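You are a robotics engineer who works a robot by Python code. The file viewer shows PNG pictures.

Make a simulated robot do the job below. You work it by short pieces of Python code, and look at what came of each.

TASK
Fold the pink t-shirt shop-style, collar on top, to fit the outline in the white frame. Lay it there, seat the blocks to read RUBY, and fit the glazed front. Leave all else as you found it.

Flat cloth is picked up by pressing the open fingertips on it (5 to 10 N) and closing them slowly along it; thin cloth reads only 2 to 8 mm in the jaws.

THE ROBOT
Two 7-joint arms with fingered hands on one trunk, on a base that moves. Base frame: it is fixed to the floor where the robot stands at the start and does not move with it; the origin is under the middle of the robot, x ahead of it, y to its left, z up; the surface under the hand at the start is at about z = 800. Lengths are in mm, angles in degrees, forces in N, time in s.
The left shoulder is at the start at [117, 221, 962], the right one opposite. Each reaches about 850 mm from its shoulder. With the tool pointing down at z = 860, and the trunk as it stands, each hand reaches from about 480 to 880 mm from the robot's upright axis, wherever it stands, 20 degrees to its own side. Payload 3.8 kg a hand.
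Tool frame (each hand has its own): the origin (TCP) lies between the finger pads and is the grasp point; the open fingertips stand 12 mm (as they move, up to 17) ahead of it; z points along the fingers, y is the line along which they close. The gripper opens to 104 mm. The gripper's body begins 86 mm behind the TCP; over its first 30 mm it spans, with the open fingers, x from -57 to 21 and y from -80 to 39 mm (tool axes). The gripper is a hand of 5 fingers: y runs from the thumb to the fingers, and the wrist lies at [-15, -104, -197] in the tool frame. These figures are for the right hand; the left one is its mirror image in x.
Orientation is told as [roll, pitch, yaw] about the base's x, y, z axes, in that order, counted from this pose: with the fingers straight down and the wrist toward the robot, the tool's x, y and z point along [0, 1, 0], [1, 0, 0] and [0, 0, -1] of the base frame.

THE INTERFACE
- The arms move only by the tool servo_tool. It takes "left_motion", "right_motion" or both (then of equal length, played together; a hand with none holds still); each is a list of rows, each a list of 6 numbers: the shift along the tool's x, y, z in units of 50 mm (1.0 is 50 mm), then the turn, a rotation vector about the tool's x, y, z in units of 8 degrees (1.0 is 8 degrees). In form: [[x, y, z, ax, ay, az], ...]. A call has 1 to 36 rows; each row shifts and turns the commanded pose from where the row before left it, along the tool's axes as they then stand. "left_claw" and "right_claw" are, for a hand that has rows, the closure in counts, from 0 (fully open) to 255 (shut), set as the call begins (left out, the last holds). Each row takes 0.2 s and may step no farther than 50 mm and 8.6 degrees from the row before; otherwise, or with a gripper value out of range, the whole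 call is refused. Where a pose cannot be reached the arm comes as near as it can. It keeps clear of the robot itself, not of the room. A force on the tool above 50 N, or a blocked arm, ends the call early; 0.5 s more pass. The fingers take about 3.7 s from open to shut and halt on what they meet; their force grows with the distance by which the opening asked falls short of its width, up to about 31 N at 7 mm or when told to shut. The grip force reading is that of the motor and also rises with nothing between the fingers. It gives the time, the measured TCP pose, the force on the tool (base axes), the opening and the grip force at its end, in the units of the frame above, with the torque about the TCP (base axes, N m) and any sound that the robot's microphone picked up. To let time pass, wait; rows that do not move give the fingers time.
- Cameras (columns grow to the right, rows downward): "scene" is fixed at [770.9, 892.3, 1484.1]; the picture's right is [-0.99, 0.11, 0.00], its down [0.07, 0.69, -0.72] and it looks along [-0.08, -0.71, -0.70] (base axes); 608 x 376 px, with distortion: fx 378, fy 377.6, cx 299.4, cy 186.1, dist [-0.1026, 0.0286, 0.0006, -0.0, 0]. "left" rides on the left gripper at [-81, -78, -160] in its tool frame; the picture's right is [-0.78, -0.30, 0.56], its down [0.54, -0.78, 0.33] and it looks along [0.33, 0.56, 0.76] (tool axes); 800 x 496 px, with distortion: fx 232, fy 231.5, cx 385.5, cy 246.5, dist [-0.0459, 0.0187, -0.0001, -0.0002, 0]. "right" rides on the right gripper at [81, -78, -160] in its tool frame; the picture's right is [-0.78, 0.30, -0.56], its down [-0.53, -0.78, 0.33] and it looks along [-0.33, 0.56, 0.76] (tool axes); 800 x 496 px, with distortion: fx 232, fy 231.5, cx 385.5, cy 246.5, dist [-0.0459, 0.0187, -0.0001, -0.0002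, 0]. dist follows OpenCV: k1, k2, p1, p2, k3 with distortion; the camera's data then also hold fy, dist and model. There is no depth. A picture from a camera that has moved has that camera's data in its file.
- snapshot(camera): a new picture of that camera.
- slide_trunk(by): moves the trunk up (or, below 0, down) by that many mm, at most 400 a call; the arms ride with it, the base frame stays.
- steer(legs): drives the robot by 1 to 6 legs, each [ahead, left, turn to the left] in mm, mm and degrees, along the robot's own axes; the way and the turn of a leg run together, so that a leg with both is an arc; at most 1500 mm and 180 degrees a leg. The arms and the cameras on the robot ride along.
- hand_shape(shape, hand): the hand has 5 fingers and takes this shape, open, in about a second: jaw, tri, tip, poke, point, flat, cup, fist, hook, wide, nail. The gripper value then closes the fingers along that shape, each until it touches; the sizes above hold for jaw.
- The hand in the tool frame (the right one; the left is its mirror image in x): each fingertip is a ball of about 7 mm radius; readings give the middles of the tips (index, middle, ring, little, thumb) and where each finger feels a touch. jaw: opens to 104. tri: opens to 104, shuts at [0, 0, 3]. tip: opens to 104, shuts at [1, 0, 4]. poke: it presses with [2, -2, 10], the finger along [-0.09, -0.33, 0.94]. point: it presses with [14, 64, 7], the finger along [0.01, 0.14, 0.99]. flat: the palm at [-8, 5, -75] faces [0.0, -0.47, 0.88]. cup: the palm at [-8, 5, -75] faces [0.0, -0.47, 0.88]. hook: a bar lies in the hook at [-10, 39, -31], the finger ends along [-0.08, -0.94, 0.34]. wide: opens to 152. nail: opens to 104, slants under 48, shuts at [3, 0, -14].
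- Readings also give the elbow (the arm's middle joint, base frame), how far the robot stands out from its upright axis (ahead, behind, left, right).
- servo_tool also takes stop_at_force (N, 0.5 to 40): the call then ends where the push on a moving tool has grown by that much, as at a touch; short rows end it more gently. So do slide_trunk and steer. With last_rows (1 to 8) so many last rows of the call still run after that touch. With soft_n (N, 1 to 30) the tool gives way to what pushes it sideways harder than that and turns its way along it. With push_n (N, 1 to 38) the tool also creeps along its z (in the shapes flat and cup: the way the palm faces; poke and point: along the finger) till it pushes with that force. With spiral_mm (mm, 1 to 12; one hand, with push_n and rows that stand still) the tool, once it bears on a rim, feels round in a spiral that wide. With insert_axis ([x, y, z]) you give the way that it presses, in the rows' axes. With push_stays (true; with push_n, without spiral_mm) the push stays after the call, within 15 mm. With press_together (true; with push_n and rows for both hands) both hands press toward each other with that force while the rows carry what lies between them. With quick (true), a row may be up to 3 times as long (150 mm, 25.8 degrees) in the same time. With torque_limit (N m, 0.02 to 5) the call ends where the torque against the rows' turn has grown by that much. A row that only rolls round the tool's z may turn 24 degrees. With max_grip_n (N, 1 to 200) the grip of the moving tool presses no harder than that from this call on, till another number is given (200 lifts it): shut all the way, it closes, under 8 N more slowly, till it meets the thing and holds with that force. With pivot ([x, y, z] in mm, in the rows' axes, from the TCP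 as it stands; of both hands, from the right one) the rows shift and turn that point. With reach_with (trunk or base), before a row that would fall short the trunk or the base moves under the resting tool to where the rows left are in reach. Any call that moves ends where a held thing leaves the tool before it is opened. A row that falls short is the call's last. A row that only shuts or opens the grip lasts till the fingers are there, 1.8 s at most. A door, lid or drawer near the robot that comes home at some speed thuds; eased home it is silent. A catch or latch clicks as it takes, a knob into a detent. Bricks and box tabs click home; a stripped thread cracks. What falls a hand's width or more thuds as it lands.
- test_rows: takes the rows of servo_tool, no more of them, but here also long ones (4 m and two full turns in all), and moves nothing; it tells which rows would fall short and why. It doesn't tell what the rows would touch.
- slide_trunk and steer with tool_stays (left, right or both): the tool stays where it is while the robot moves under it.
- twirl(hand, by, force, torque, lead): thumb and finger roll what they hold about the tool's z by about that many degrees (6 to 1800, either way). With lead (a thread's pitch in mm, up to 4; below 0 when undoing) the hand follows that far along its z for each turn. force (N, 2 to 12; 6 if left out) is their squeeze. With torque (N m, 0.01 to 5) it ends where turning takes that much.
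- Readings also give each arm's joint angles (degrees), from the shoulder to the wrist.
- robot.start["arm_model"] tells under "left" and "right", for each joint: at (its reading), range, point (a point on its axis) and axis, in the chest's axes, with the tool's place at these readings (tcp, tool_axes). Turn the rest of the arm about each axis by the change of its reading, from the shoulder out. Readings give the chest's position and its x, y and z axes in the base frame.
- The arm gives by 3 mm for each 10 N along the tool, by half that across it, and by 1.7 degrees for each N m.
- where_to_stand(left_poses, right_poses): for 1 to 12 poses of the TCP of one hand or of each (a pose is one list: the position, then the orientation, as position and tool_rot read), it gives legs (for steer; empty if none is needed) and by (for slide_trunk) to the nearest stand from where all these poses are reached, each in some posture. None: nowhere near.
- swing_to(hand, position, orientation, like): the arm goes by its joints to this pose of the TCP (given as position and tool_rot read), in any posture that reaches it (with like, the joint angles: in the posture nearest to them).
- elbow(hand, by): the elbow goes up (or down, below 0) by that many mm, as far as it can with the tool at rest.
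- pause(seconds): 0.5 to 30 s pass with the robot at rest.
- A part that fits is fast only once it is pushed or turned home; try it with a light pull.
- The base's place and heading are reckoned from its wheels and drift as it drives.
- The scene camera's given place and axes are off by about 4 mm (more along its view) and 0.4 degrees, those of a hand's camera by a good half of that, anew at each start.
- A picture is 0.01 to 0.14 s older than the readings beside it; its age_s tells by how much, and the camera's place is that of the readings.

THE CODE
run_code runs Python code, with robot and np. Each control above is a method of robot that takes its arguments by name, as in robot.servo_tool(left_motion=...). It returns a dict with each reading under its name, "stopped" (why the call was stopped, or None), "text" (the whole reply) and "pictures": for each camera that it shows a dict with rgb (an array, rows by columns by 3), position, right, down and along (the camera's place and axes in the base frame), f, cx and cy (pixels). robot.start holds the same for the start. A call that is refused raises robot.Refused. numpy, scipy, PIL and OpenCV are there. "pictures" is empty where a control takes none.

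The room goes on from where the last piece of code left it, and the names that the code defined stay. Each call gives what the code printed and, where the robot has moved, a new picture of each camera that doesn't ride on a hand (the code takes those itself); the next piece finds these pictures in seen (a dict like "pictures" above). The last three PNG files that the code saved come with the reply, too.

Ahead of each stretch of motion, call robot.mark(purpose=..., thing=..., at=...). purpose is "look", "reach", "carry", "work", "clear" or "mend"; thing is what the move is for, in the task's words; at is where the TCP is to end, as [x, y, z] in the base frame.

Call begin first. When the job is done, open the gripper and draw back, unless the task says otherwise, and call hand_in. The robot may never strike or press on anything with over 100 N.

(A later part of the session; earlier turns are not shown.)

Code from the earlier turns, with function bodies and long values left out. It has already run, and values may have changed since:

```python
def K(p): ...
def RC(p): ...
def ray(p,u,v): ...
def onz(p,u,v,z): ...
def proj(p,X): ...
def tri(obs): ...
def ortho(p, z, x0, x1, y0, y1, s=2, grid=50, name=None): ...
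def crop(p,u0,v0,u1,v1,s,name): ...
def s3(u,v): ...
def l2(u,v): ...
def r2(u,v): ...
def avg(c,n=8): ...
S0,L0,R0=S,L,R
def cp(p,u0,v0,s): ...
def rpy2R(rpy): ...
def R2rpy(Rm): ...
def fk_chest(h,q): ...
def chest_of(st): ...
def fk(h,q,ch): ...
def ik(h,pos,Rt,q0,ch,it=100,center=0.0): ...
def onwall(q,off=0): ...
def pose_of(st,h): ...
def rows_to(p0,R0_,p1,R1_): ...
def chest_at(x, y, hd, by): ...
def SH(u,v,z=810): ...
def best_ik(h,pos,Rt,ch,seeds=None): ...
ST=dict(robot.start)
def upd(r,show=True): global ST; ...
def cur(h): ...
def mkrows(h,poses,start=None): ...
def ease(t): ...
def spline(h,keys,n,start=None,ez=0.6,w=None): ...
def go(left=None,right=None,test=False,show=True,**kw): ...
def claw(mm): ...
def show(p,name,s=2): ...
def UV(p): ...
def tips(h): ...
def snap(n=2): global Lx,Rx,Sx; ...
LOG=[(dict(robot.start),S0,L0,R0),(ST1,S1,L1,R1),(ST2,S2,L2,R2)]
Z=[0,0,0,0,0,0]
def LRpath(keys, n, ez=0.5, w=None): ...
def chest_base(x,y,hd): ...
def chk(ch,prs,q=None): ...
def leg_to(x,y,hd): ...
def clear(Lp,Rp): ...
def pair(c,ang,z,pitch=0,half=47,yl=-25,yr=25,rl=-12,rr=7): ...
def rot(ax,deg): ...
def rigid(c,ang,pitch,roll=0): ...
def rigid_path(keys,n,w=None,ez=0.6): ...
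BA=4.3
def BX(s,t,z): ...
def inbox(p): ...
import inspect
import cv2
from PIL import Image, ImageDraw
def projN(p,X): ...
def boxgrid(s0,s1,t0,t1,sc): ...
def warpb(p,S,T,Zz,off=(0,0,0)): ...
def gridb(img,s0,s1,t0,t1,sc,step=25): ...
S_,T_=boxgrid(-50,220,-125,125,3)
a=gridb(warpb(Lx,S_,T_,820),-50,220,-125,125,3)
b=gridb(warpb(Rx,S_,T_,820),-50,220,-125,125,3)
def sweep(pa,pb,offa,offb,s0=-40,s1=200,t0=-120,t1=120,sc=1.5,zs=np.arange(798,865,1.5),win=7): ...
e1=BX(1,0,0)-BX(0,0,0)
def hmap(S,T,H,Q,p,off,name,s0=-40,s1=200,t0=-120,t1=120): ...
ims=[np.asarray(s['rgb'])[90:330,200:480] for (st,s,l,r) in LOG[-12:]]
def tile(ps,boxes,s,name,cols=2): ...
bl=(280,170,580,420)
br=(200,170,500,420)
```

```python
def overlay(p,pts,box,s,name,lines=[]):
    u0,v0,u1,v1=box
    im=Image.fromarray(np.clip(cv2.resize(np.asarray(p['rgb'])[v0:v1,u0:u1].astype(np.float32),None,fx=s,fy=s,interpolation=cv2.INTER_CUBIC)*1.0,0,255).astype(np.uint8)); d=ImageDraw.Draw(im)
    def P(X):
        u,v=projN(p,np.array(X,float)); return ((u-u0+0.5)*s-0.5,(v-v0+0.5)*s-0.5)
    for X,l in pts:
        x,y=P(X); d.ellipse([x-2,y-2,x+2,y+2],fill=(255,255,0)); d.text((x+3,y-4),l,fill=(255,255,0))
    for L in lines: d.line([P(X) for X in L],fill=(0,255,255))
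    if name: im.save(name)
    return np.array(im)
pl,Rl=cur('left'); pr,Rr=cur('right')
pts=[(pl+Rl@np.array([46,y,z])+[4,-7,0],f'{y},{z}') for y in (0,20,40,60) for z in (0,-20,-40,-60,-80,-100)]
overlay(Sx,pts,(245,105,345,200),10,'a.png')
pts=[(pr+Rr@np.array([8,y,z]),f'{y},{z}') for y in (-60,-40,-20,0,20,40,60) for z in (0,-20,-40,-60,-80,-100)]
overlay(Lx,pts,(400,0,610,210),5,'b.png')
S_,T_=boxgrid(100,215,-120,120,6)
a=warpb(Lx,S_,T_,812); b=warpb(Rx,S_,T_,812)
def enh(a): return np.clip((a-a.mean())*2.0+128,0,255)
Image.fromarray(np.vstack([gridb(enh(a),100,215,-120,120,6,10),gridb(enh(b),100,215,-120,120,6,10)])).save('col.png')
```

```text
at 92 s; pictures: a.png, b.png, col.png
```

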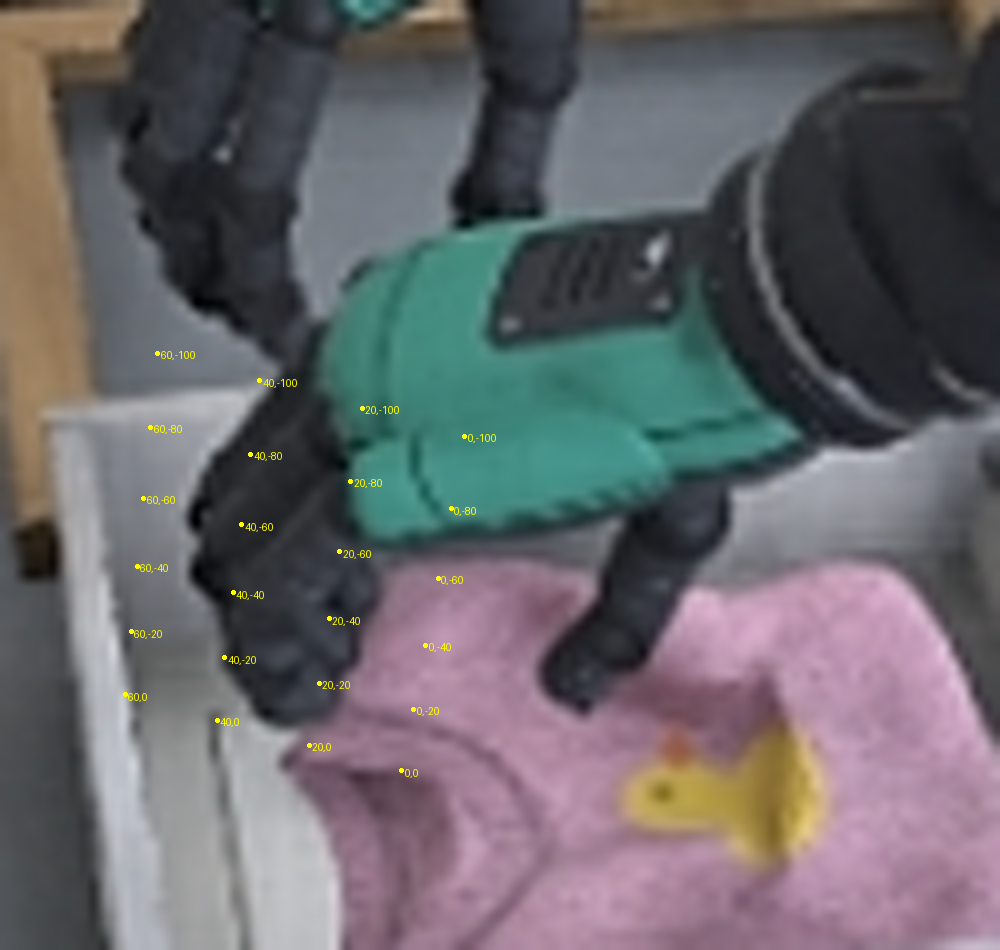

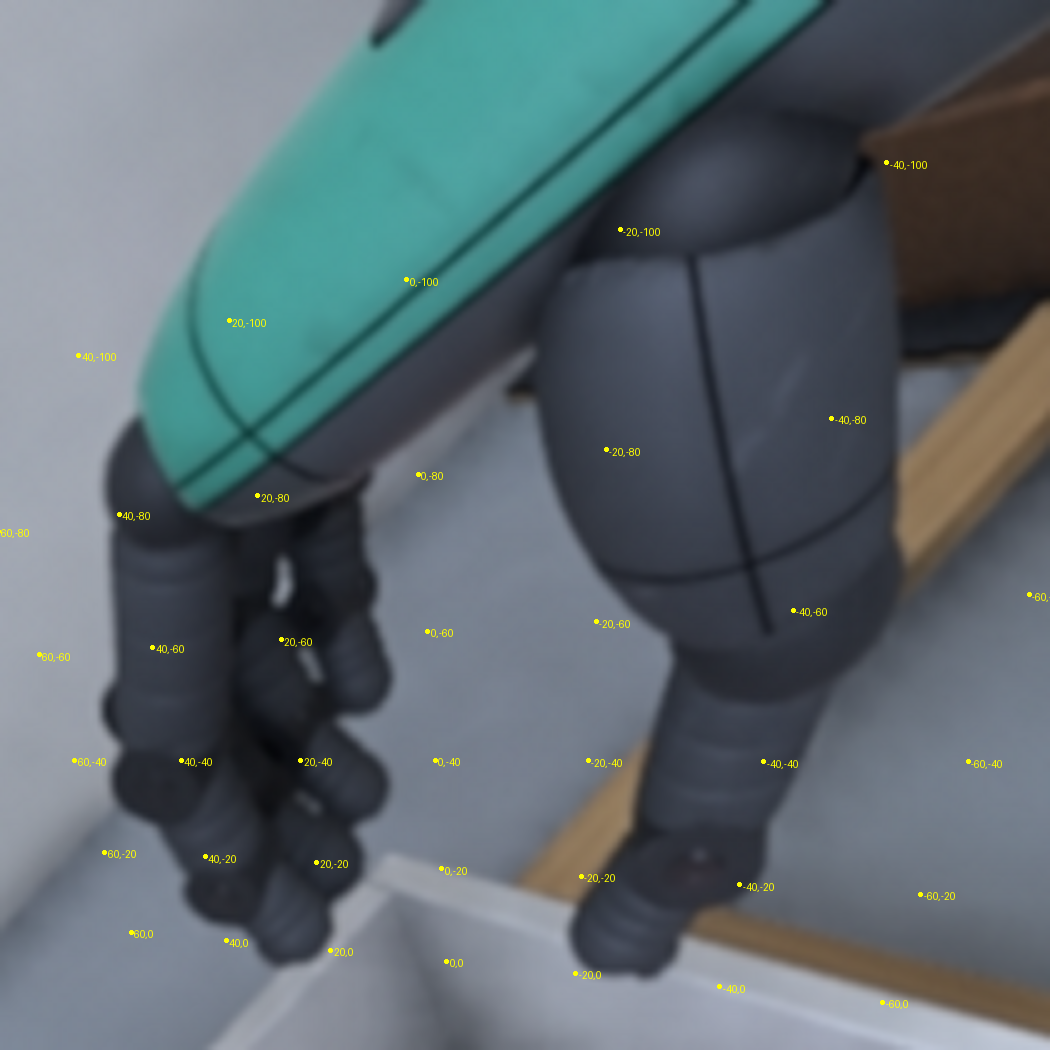

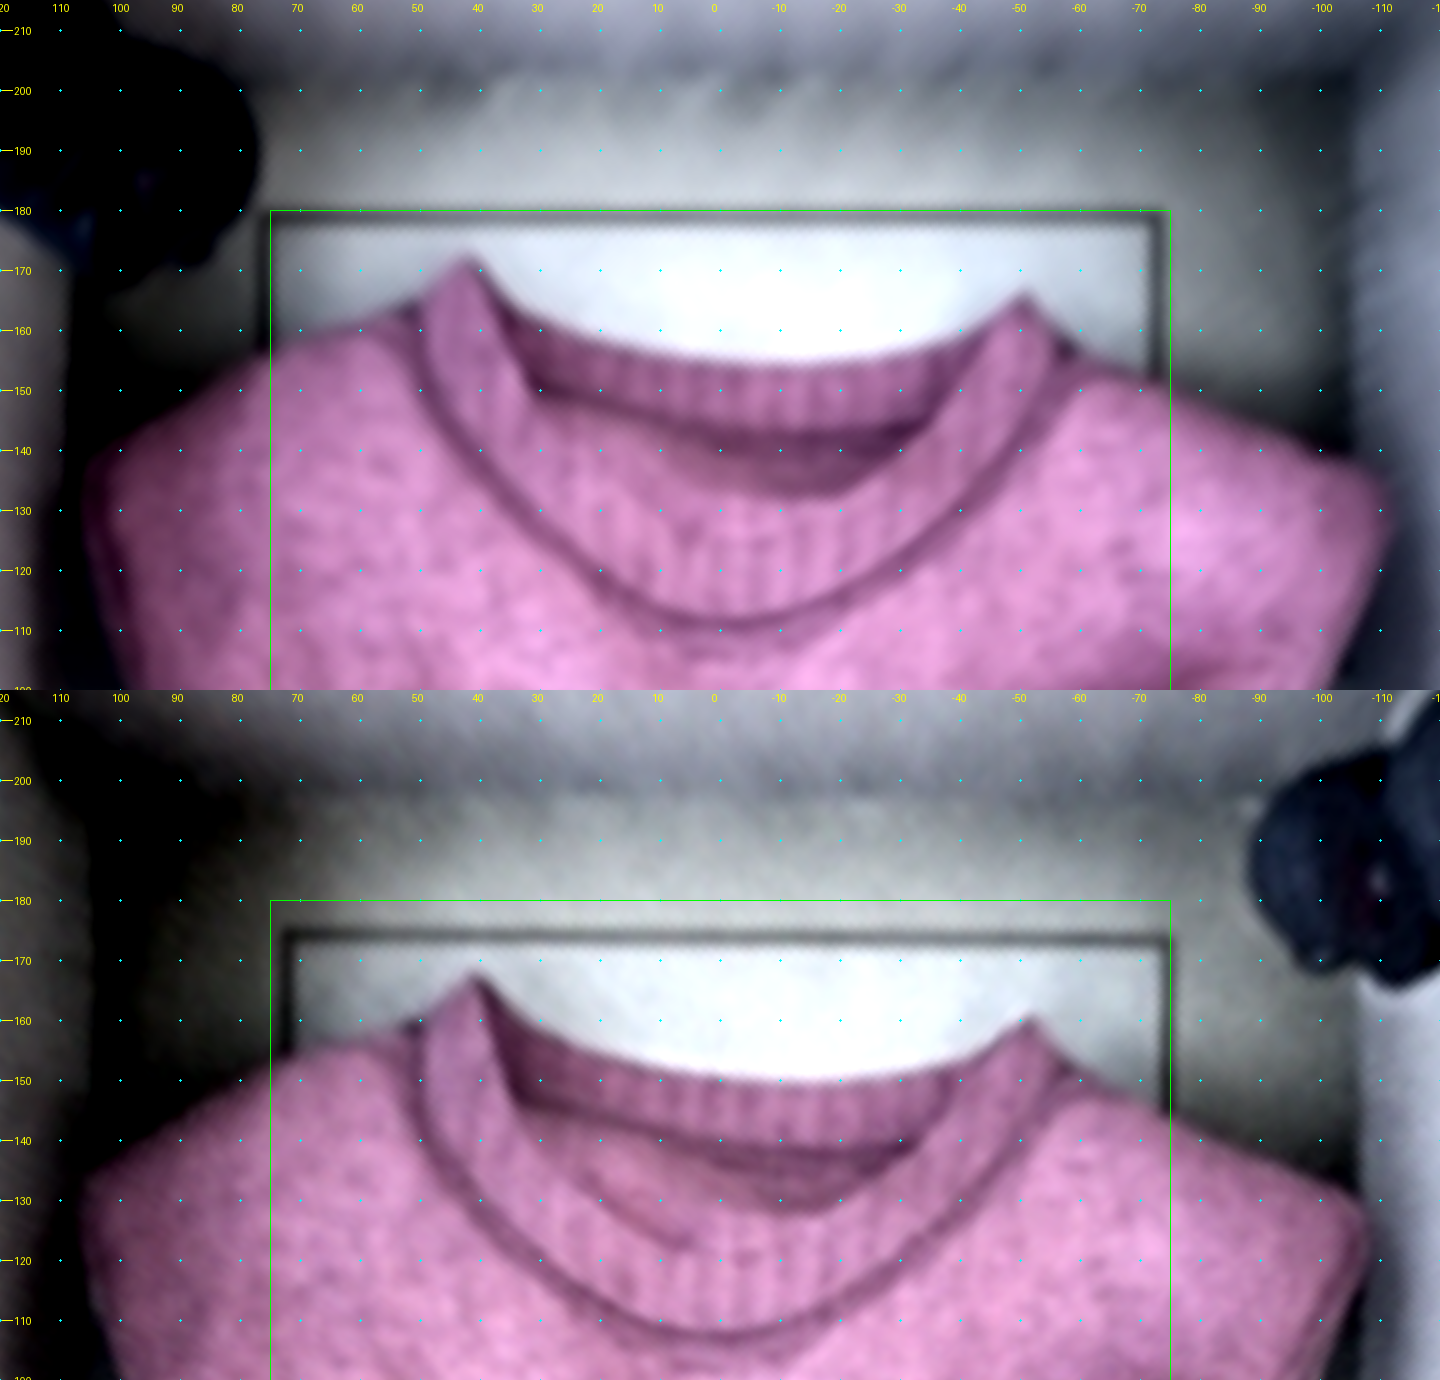

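```python
def BP(s,t,z,roll,pitch,yaw):
    # pose in the frame's axes: yaw first, then lean about the frame's axes
    R=rot([0,0,1],BA)@rot([0,1,0],pitch)@rot([1,0,0],roll)@rpy2R([0,0,yaw])
    return (BX(s,t,z),R)
try: print(rot([0,0,1],10).round(2))
except Exception as e: print('rot',e)
for yl,yr,rl,rr in [(-25,30,-4,0),(-25,33,-5,0),(-28,33,-4,0),(-22,35,-6,0)]:
    Lp=BP(152,52,818,rl,1,yl); Rp=BP(144,-57,812,rr,1,yr)
    print(yl,yr,rl,rr,clear(Lp,Rp),np.round(R2rpy(Lp[1]),1),np.round(R2rpy(Rp[1]),1))
print(clear(cur('left'),cur('right')))
print([claw(m) for m in (16,18,20,22)])
am=robot.start['arm_model']['left']
print(am if len(str(am))<1500 else [ (j.get('range')) for j in am['joints']])
```

```text
[[ 0.98 -0.17  0.  ]
 [ 0.17  0.98  0.  ]
 [ 0.    0.    1.  ]]
Traceback (most recent call last):
  File "code60", line 9, in <module>
    print(yl,yr,rl,rr,clear(Lp,Rp),np.round(R2rpy(Lp[1]),1),np.round(R2rpy(Rp[1]),1))
                      ~~~~~^^^^^^^
  File "code37", line 5, in clear
    for (p,Rl),(q,Rr) in zip(Lp,Rp):
        ^^^^^^
ValueError: too many values to unpack (expected 2)
at 92 s; pictures: none, as the robot has not moved
```

```python
for yl,yr,rl,rr in [(-25,30,-4,0),(-25,33,-5,0),(-28,33,-4,0),(-22,35,-6,0),(-28,36,-6,0)]:
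    Lp=BP(152,52,818,rl,1,yl); Rp=BP(144,-57,812,rr,1,yr)
    print(yl,yr,rl,rr,clear([Lp],[Rp]),np.round(R2rpy(Lp[1]),1),np.round(R2rpy(Rp[1]),1))
print(clear([cur('left')],[cur('right')]))
print([claw(m) for m in (16,18,20,22)])
am=robot.start['arm_model']['left']
print(str(am)[:1500])
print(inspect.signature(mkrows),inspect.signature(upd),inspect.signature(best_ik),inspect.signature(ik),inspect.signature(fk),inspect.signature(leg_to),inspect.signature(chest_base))
```

```text
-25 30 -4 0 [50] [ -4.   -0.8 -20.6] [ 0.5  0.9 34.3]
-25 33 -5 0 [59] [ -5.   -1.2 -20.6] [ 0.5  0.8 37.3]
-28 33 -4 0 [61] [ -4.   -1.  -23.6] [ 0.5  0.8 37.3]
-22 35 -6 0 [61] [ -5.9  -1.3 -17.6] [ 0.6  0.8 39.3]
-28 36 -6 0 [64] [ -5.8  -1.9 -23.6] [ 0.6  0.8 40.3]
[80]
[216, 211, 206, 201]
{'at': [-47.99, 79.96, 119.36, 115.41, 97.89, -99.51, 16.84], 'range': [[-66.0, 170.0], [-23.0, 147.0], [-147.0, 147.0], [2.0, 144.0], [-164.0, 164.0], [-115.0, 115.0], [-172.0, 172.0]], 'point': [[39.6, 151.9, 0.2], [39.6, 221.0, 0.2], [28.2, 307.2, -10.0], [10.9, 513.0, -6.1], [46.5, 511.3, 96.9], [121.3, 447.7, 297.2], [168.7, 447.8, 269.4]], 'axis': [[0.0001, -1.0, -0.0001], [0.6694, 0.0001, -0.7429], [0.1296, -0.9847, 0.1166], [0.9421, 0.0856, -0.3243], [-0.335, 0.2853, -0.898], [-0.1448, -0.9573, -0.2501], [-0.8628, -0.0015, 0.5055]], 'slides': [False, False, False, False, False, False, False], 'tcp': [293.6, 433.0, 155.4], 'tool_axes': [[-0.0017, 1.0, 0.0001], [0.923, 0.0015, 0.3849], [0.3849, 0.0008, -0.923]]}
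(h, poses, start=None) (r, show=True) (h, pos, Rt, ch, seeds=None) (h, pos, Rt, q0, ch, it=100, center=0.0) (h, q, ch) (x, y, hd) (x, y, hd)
at 92 s; pictures: none, as the robot has not moved
```

```python
robot.mark(purpose='mend',thing='pink t-shirt',at=BX(152,52,818).round().tolist())
L=spline('left',[BP(146,54,900,-4,-2,-25),BP(150,52,853,-4,1,-25)],7)
R=spline('right',[BP(140,-56,894,0,-2,29),BP(143,-57,847,0,1,30)],7)
print(clear(L,R)); t=go(L,R,test=True)['text']; print(t)
if 'every row' in t:
    r=go(L,R,left_claw=claw(20),right_claw=claw(20))
    snap(4)
    tile([Lx,Rx],[(300,150,620,420),(180,150,500,420)],2.5,'p.png'); crop(Sx,225,120,365,225,8,'Sc.png')
```

```text
[73, 64, 54, 48, 48, 49, 50]
every row is in reach
left fingertips at the last pose, as now bent (base frame): [[757.0, 262.0, 850.0], [763.0, 278.0, 849.0], [769.0, 293.0, 851.0], [776.0, 307.0, 863.0], [711.0, 286.0, 849.0]]
right fingertips at the last pose, as now bent (base frame): [[753.0, 187.0, 842.0], [763.0, 173.0, 842.0], [773.0, 159.0, 846.0], [783.0, 149.0, 858.0], [715.0, 154.0, 844.0]]
left_motion max step 17.8 2.4
right_motion max step 18.3 3.4
every row is in reach
left fingertips at the last pose, as now bent (base frame): [[757.0, 262.0, 850.0], [763.0, 278.0, 849.0], [769.0, 293.0, 851.0], [776.0, 307.0, 863.0], [711.0, 286.0, 849.0]]
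right fingertips at the last pose, as now bent (base frame): [[753.0, 187.0, 842.0], [763.0, 173.0, 842.0], [773.0, 159.0, 846.0], [783.0, 149.0, 858.0], [715.0, 154.0, 844.0]]
t 94.4 stopped: None
  left [735.1, 277.1, 854.4] [-3.7, -1.3, -20.6] F [-1.3, -0.4, 2.1] gap 19.1 gf 0.0 el [401.9, 561.9, 1005.1] q [120.6, 26.4, -88.2, 77.1, 80.6, -61.7, 31.3]
  right [735.9, 168.4, 847.4] [0.5, 0.9, 34.1] F [-0.5, 0.1, 0.0] gap 20.8 gf 0.1 el [430.8, -123.0, 965.0] q [110.6, 34.0, -74.0, 80.3, 77.1, -69.7, 15.7]
 extra {'left_touch': [None, None, [33.0, 45.8, -32.6], None, None], "left joints allow a turn about the tool's z of": [70.0, -90.0], "right joints allow a turn about the tool's z of": [120.0, -60.0]}
at 94 s; pictures: scene, p.png, Sc.png
```

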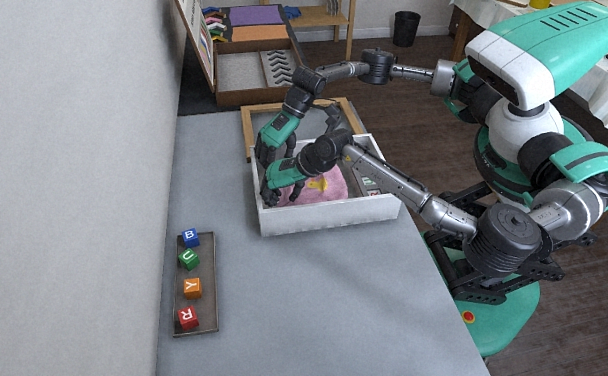

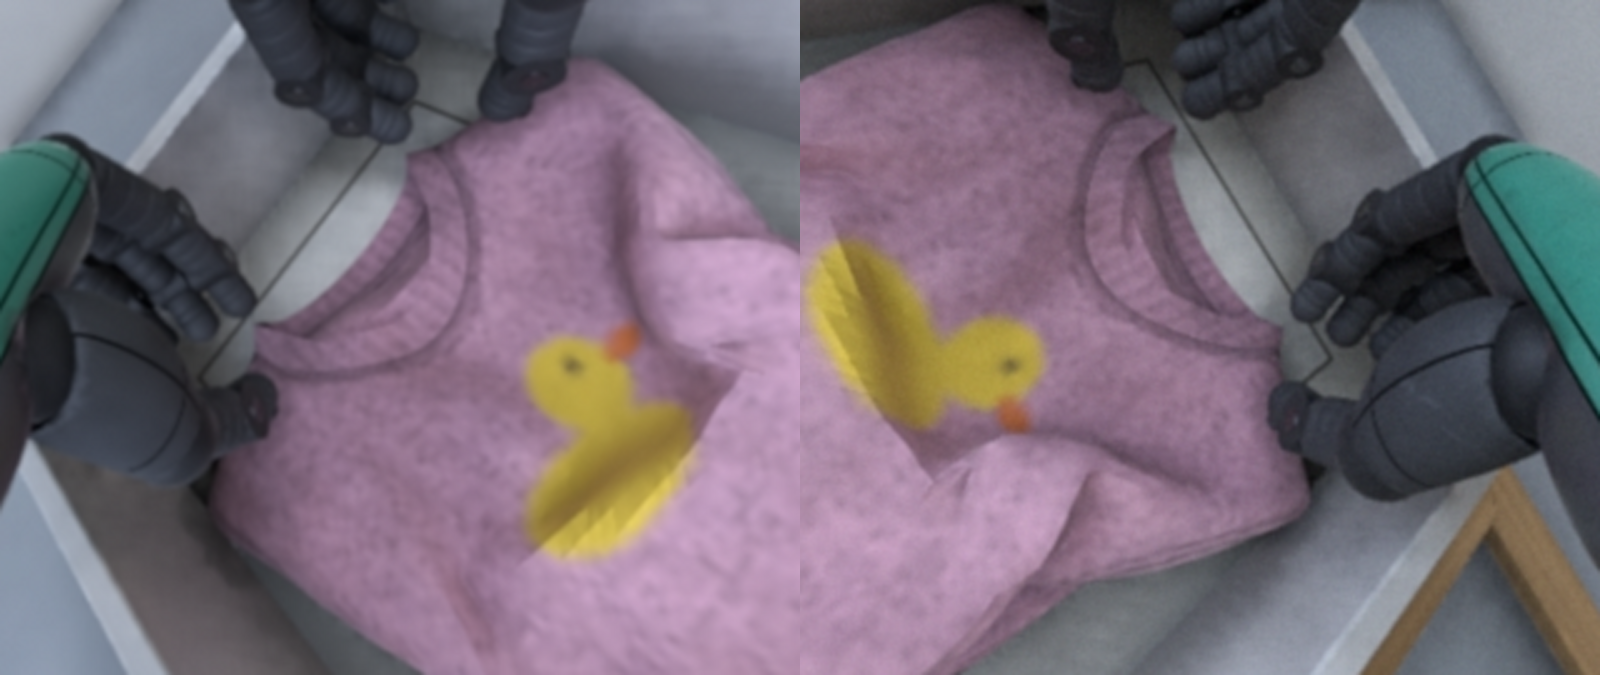

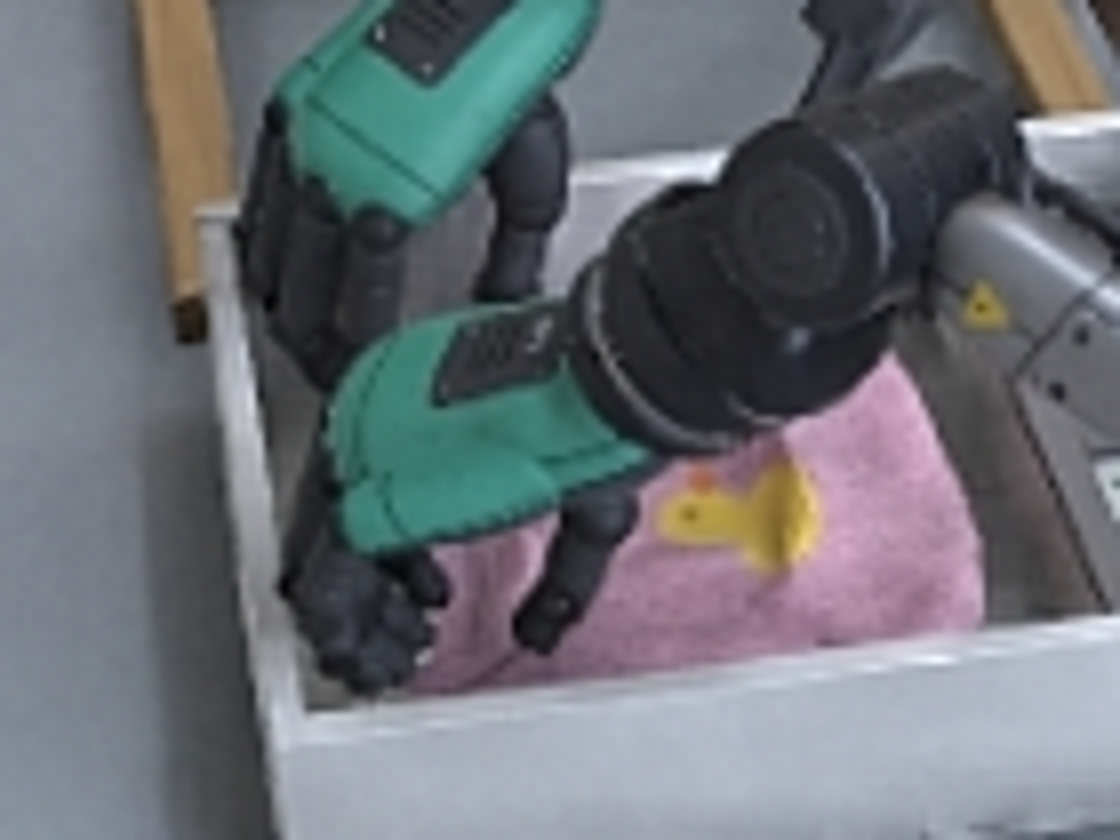

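```python
S_,T_=boxgrid(100,215,-120,120,6)
a=warpb(Lx,S_,T_,815); b=warpb(Rx,S_,T_,810)
Image.fromarray(np.vstack([gridb(enh(a),100,215,-120,120,6,10),gridb(enh(b),100,215,-120,120,6,10)])).save('col.png')
S_,T_=boxgrid(150,240,-130,130,5)
a=warpb(Lx,S_,T_,883); b=warpb(Rx,S_,T_,877)
Image.fromarray(np.vstack([gridb(a,150,240,-130,130,5,10),gridb(b,150,240,-130,130,5,10)])).save('wall.png')
s0=LOG[-2][1]; print(np.abs(np.asarray(Sx['rgb'])[195:240,255:400].astype(float)-np.asarray(s0['rgb'])[195:240,255:400]).mean())
tile([s0,Sx],[(240,180,420,245)]*2,8,'Sc.png',cols=1)
```

```text
10.589374201787995
at 94 s; pictures: col.png, wall.png, Sc.png
```

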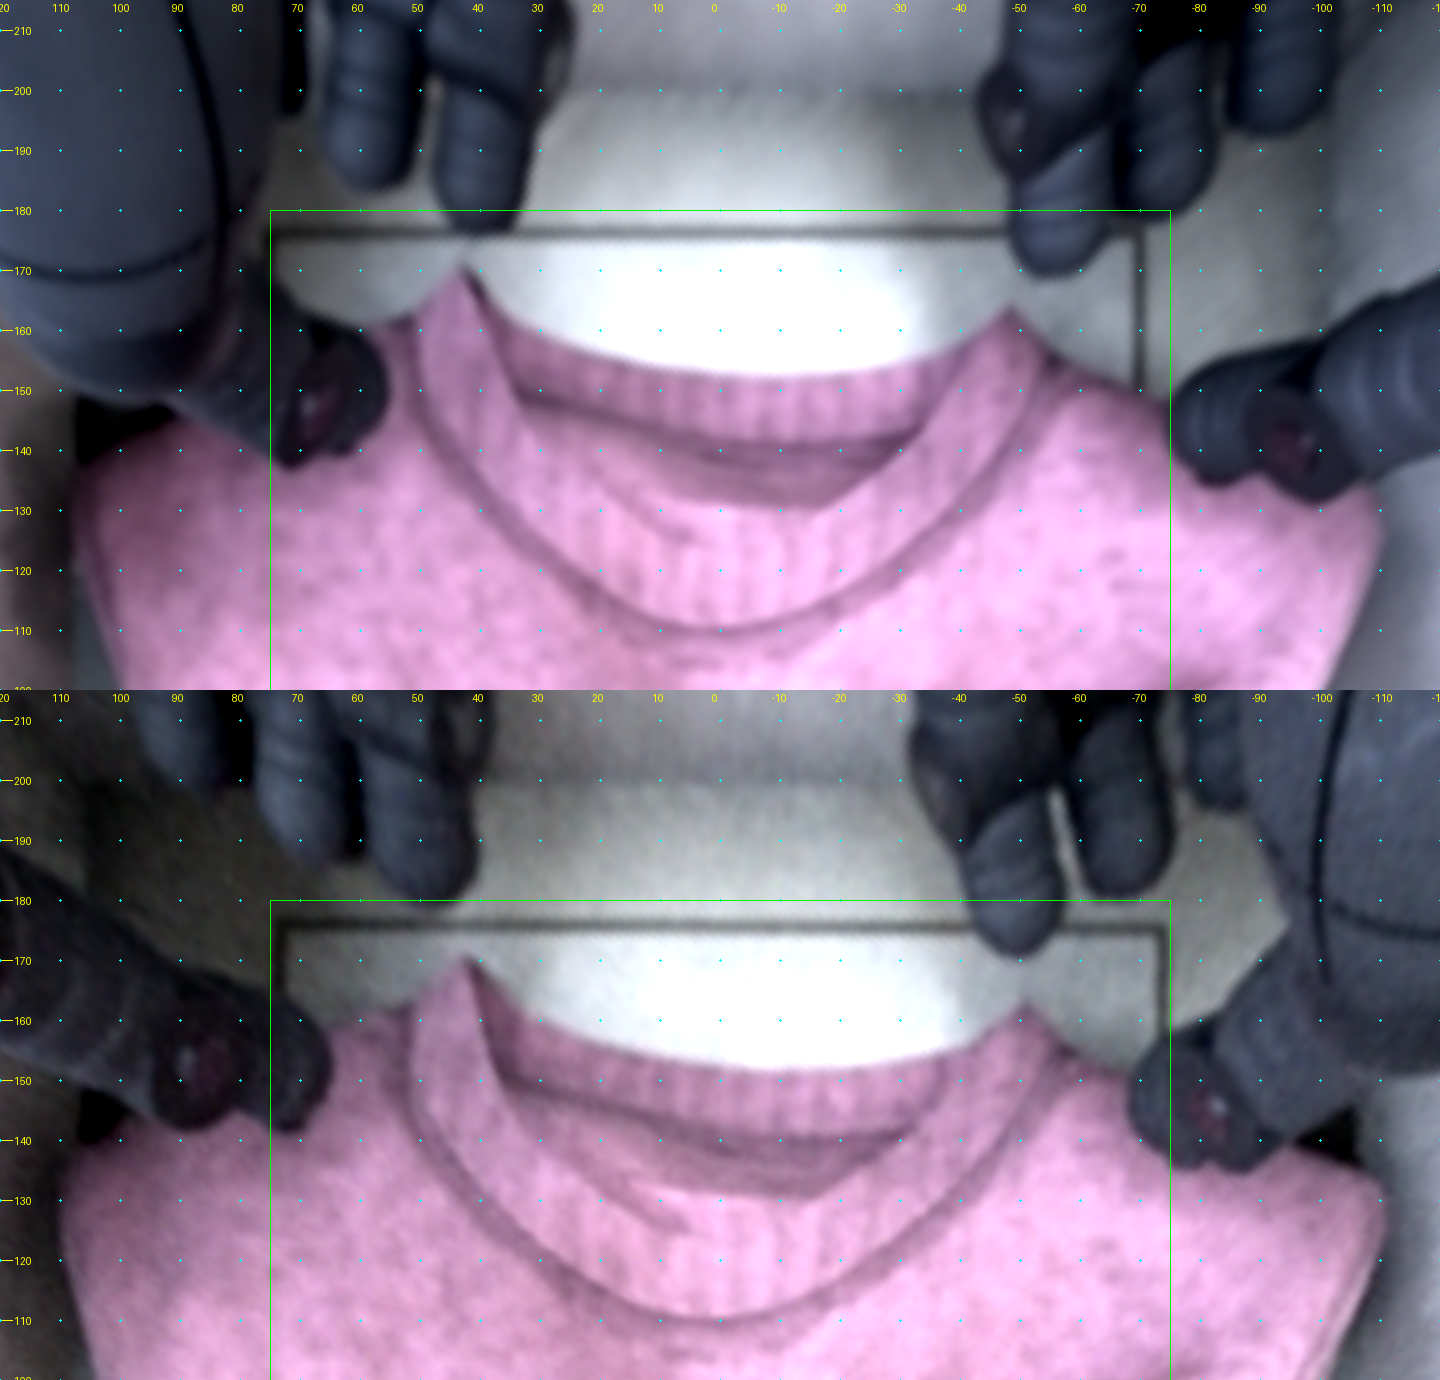

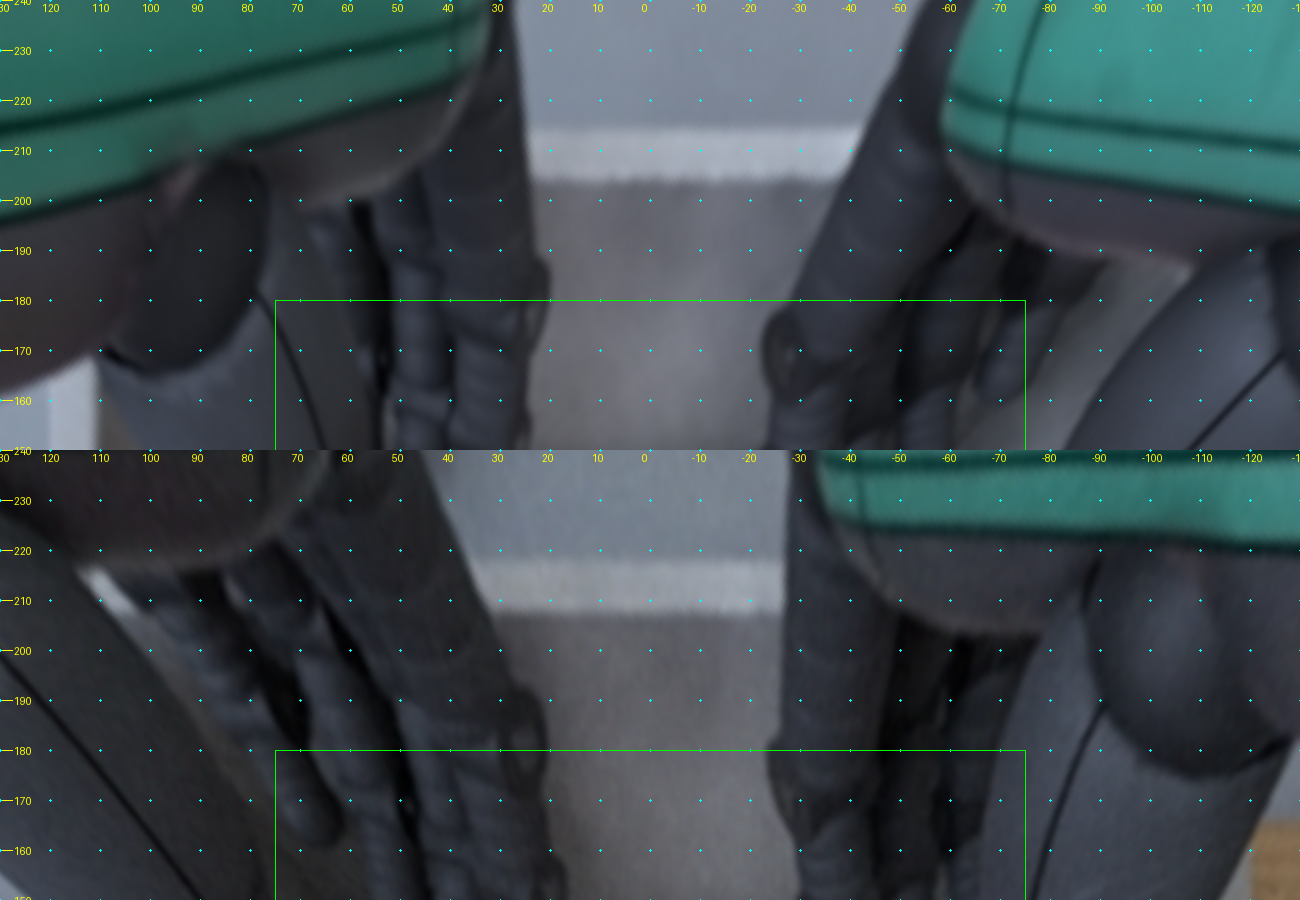

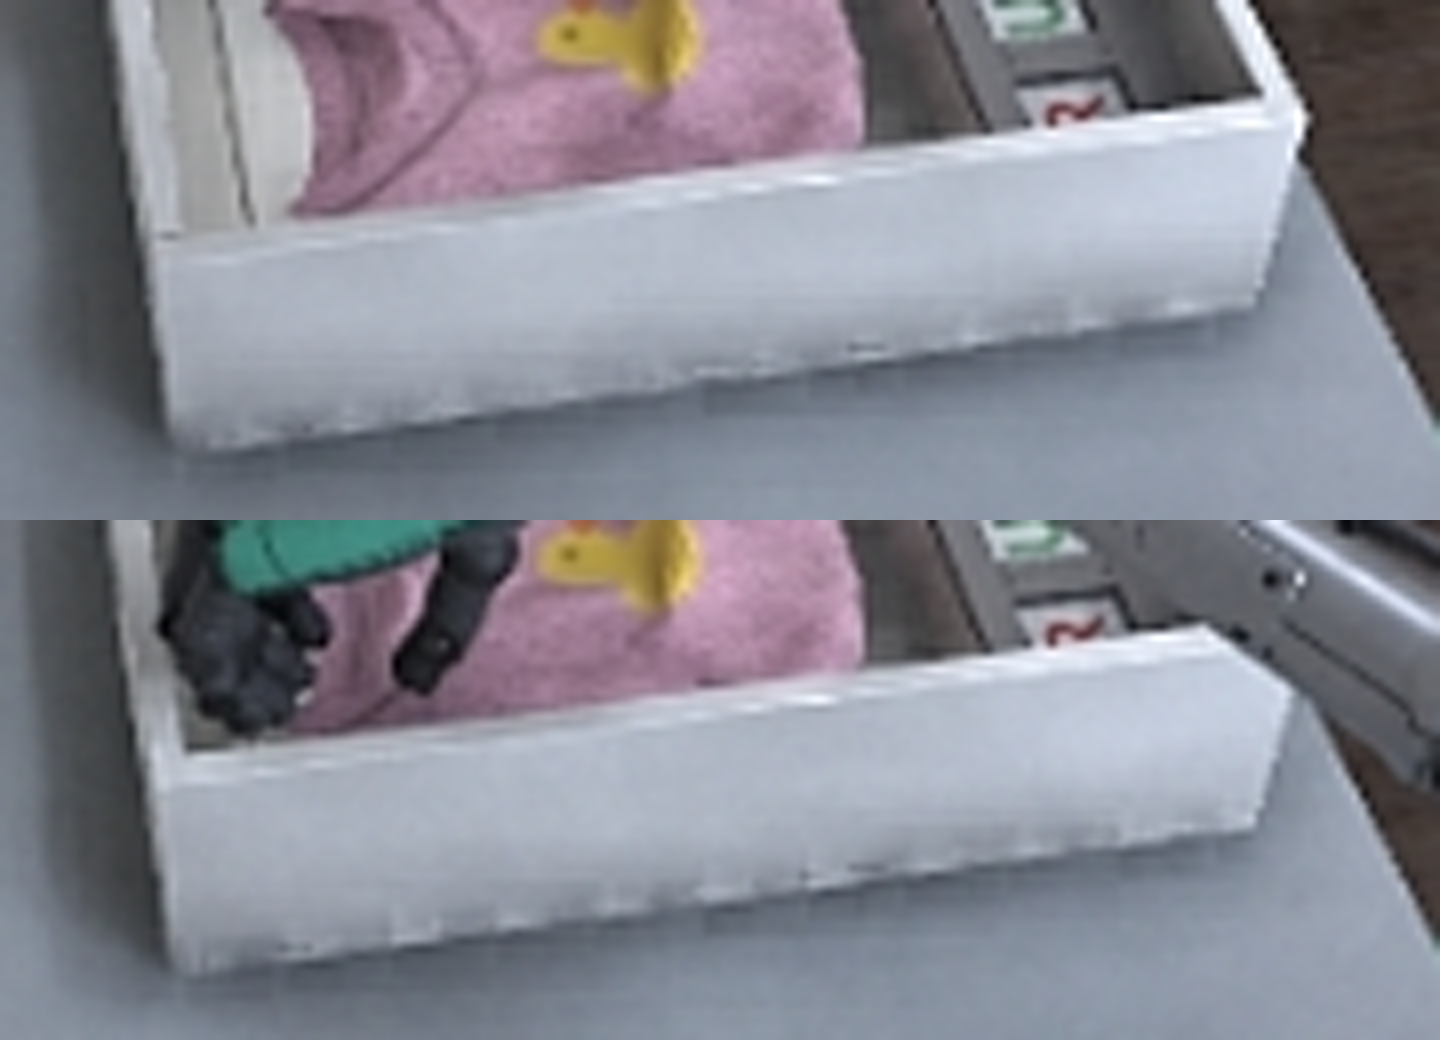

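```python
L=spline('left',[BP(147.5,53,846,-4,0,-22),BP(148,54,826,-4,0,-21)],4)
R=spline('right',[BP(143,-57,840,0,1,32),BP(144,-57,820,0,1,33)],4)
print(clear(L,R))
r=go(L,R,stop_at_force=6)
if r['stopped'] is None:
    r=robot.servo_tool(left_motion=[Z]*5,right_motion=[Z]*5,push_n=7); upd(r)
snap(4)
print(inbox(cur('left')[0]),inbox(cur('right')[0]))
tile([Lx,Rx],[(300,150,620,420),(180,150,500,420)],2.5,'p.png')
```

```text
[49, 49, 50, 50]
t 96.0 stopped: None
  left [733.6, 279.5, 826.5] [-3.9, -1.1, -16.8] F [-0.8, 0.2, 2.5] gap 19.1 gf 0.0 el [402.0, 566.0, 993.9] q [118.6, 27.3, -89.8, 79.7, 76.2, -60.4, 37.9]
  right [737.3, 167.6, 820.0] [0.4, 0.9, 37.5] F [-0.4, 0.4, 0.4] gap 20.8 gf 0.0 el [429.9, -124.8, 951.1] q [107.5, 34.4, -74.0, 80.0, 77.5, -67.0, 11.2]
 extra {"left joints allow a turn about the tool's z of": [70.0, -90.0], "right joints allow a turn about the tool's z of": [120.0, -60.0]}
t 97.3 stopped: None
  left [733.1, 279.7, 825.5] [-4.0, -1.1, -16.9] F [-0.3, 0.7, 6.8] gap 18.8 gf 0.1 el [402.1, 566.0, 993.1] q [118.3, 27.2, -89.8, 79.5, 76.1, -60.3, 37.8]
  right [737.1, 168.2, 816.7] [0.4, 0.9, 37.5] F [0.3, -0.4, 7.4] gap 19.8 gf 0.0 el [430.0, -124.9, 949.1] q [107.1, 34.3, -74.0, 79.9, 77.2, -66.6, 11.1]
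 extra {'left_mean force': [-0.42, 0.6, 5.28], 'right_mean force': [-0.37, 0.0, 4.52], "left joints allow a turn about the tool's z of": [70.0, -100.0], "right joints allow a turn about the tool's z of": [120.0, -60.0]}
[147.6  54.3 825.5] [143.2 -57.2 816.7]
at 98 s; pictures: scene, p.png
```

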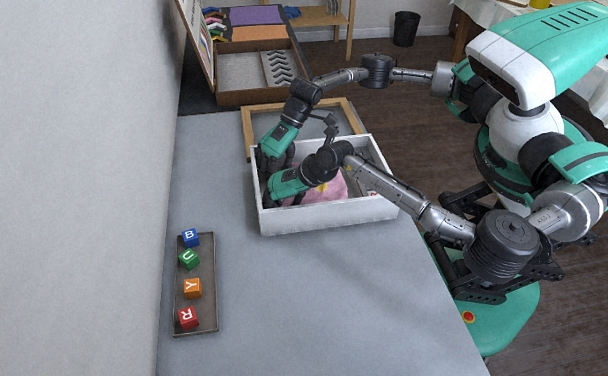

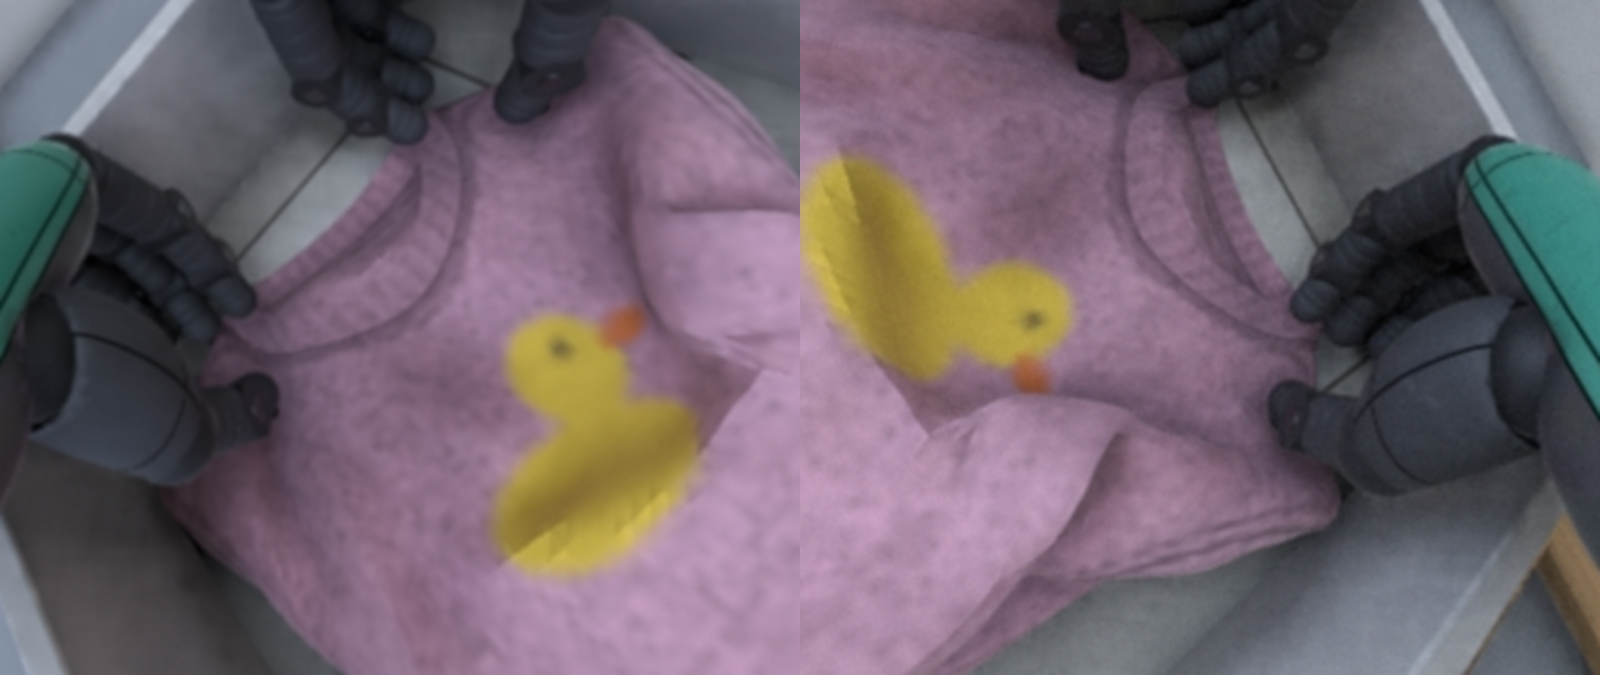

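```python
def tiltabout(h,ang,shift,n,piv=(0,-16,10)):
    p,R=cur(h); piv=np.array(piv,float); out=[]
    for k in range(1,n+1):
        f=k/n; R2=R@rot([1,0,0],ang*f); out.append((p+R@piv-R2@piv+np.array(shift)*f,R2))
    return out
L=tiltabout('left',7,-7*e1,4); R=tiltabout('right',3,-2*e1,4)
print(clear(L,R))
r=go(L,R,push_n=7)
print({k:v for k,v in ST.items() if 'touch' in k or 'torque' in k})
snap(3)
tile([Lx,Rx],[(300,150,620,420),(180,150,500,420)],2.5,'p0.png')
```

```text
[50, 48, 46, 44]
t 98.9 stopped: None
  left [727.6, 278.5, 823.3] [-3.8, 5.6, -17.3] F [1.7, 0.1, 6.3] gap 20.1 gf 0.1 el [409.8, 547.2, 996.0] q [118.6, 23.3, -88.9, 73.0, 81.6, -66.4, 32.7]
  right [736.3, 168.3, 816.4] [0.3, 3.2, 37.4] F [-0.1, -0.6, 6.5] gap 18.5 gf 0.0 el [434.1, -117.0, 951.8] q [107.9, 32.8, -74.3, 77.8, 77.9, -69.0, 10.5]
 extra {'right_touch': [None, None, None, [-53.0, 35.5, -45.7], None], "left joints allow a turn about the tool's z of": [60.0, -80.0], "right joints allow a turn about the tool's z of": [80.0, -60.0]}
{'left_wrist_torque': [-0.02, -0.02, 0.0], 'right_wrist_torque': [0.05, -0.07, -0.08], 'left_touch': [None, None, [33.0, 45.8, -32.6], None, None], 'right_touch': [None, None, None, [-53.0, 35.5, -45.7], None]}
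at 99 s; pictures: scene, p0.png
```

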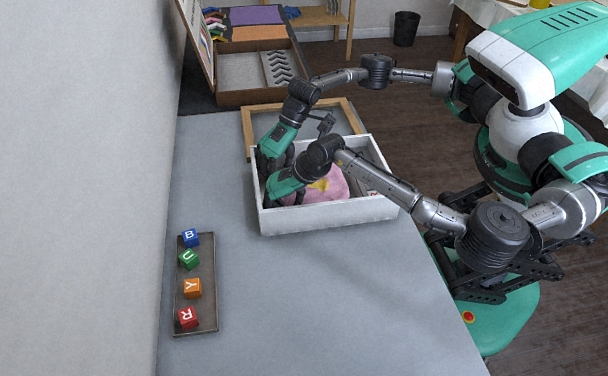

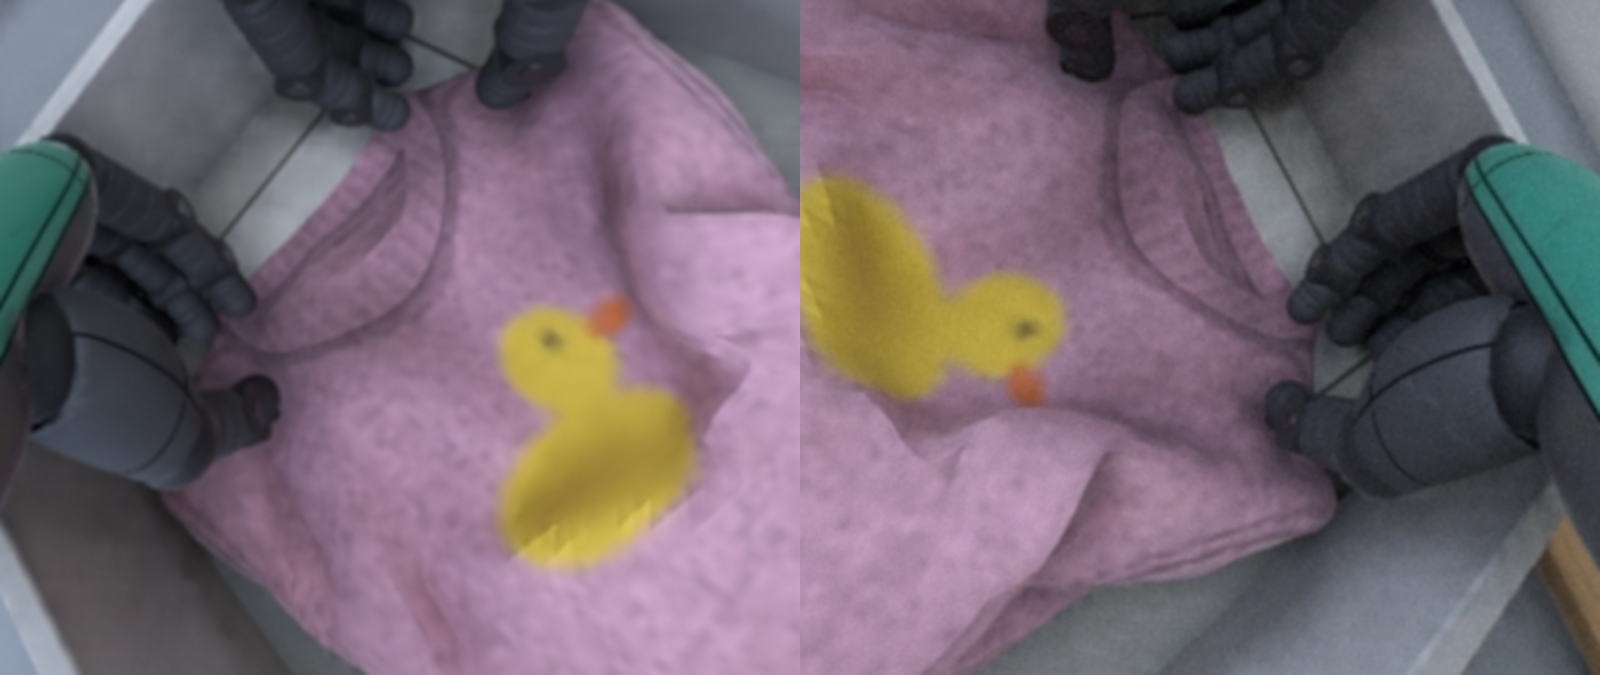

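```python
r=robot.servo_tool(left_motion=[Z]*7,right_motion=[Z]*7,left_claw=255,right_claw=255,push_n=7); upd(r)
snap(3); A1=(Lx,Rx)
print(r['left_fingertips'],r['right_fingertips'])
pl,Rl=cur('left'); pr,Rr=cur('right')
L=spline('left',[(pl+[0,0,38]-8*e1,BP(0,0,0,-4,0,-24)[1])],5)
R=spline('right',[(pr+[0,0,38]-10*e1,BP(0,0,0,0,0,33)[1])],5)
r=go(L,R)
snap(3)
print(r['left_fingertips'],r['right_fingertips'])
tile([A1[0],A1[1],Lx,Rx],[(300,150,620,420),(180,150,500,420)]*2,2.5,'p0.png'); crop(Sx,225,120,365,225,8,'Sc.png')
```

```text
t 101.7 stopped: None
  left [727.6, 278.3, 819.9] [-3.7, 5.6, -17.3] F [0.0, -0.2, 7.3] gap 0.0 gf 31.2 el [410.0, 546.9, 994.2] q [118.3, 23.3, -89.0, 73.2, 81.3, -66.1, 33.0]
  right [736.1, 168.5, 814.8] [0.4, 3.5, 37.5] F [1.2, 0.9, 5.1] gap 0.0 gf 30.6 el [434.1, -117.0, 951.8] q [107.8, 32.6, -74.3, 77.5, 78.0, -69.1, 10.3]
 extra {'left_mean force': [0.11, -0.64, 5.12], 'right_mean force': [1.0, 1.16, 4.98], "left joints allow a turn about the tool's z of": [60.0, -90.0], "right joints allow a turn about the tool's z of": [80.0, -60.0]}
[[-6.3, -3.2, 2.3], [12.1, -0.8, 3.1], [27.0, -1.4, 0.4], [42.7, 1.5, -12.0], [1.8, 2.3, -1.2]] [[7.4, 0.2, 2.9], [-11.1, 0.6, 4.2], [-27.4, -1.0, 0.8], [-43.1, 1.0, -12.0], [-0.8, 3.5, 0.1]]
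t 106.1 stopped: None
  left [719.2, 277.9, 854.1] [-3.7, -1.2, -19.6] F [-0.2, -0.1, -0.1] gap 0.0 gf 17.1 el [397.1, 573.0, 1001.1] q [119.9, 28.9, -86.8, 82.5, 77.9, -63.5, 35.4]
  right [726.6, 168.0, 848.8] [0.3, 0.4, 37.5] F [-0.4, 0.2, 0.0] gap 0.0 gf 2.8 el [428.1, -130.2, 959.0] q [109.2, 35.5, -71.9, 82.9, 77.8, -70.1, 12.8]
 extra {"left joints allow a turn about the tool's z of": [80.0, -100.0], "right joints allow a turn about the tool's z of": [130.0, -70.0]}
[[-4.0, -0.9, 3.6], [12.0, 2.7, 4.4], [26.9, 3.4, -0.1], [43.2, 3.7, -12.9], [3.8, 0.6, 0.9]] [[8.3, 2.3, 4.6], [-11.0, 0.6, 4.5], [-28.2, 2.9, 0.5], [-43.2, 5.2, -11.3], [-0.6, 2.0, -0.3]]
at 106 s; pictures: scene, p0.png, Sc.png
```

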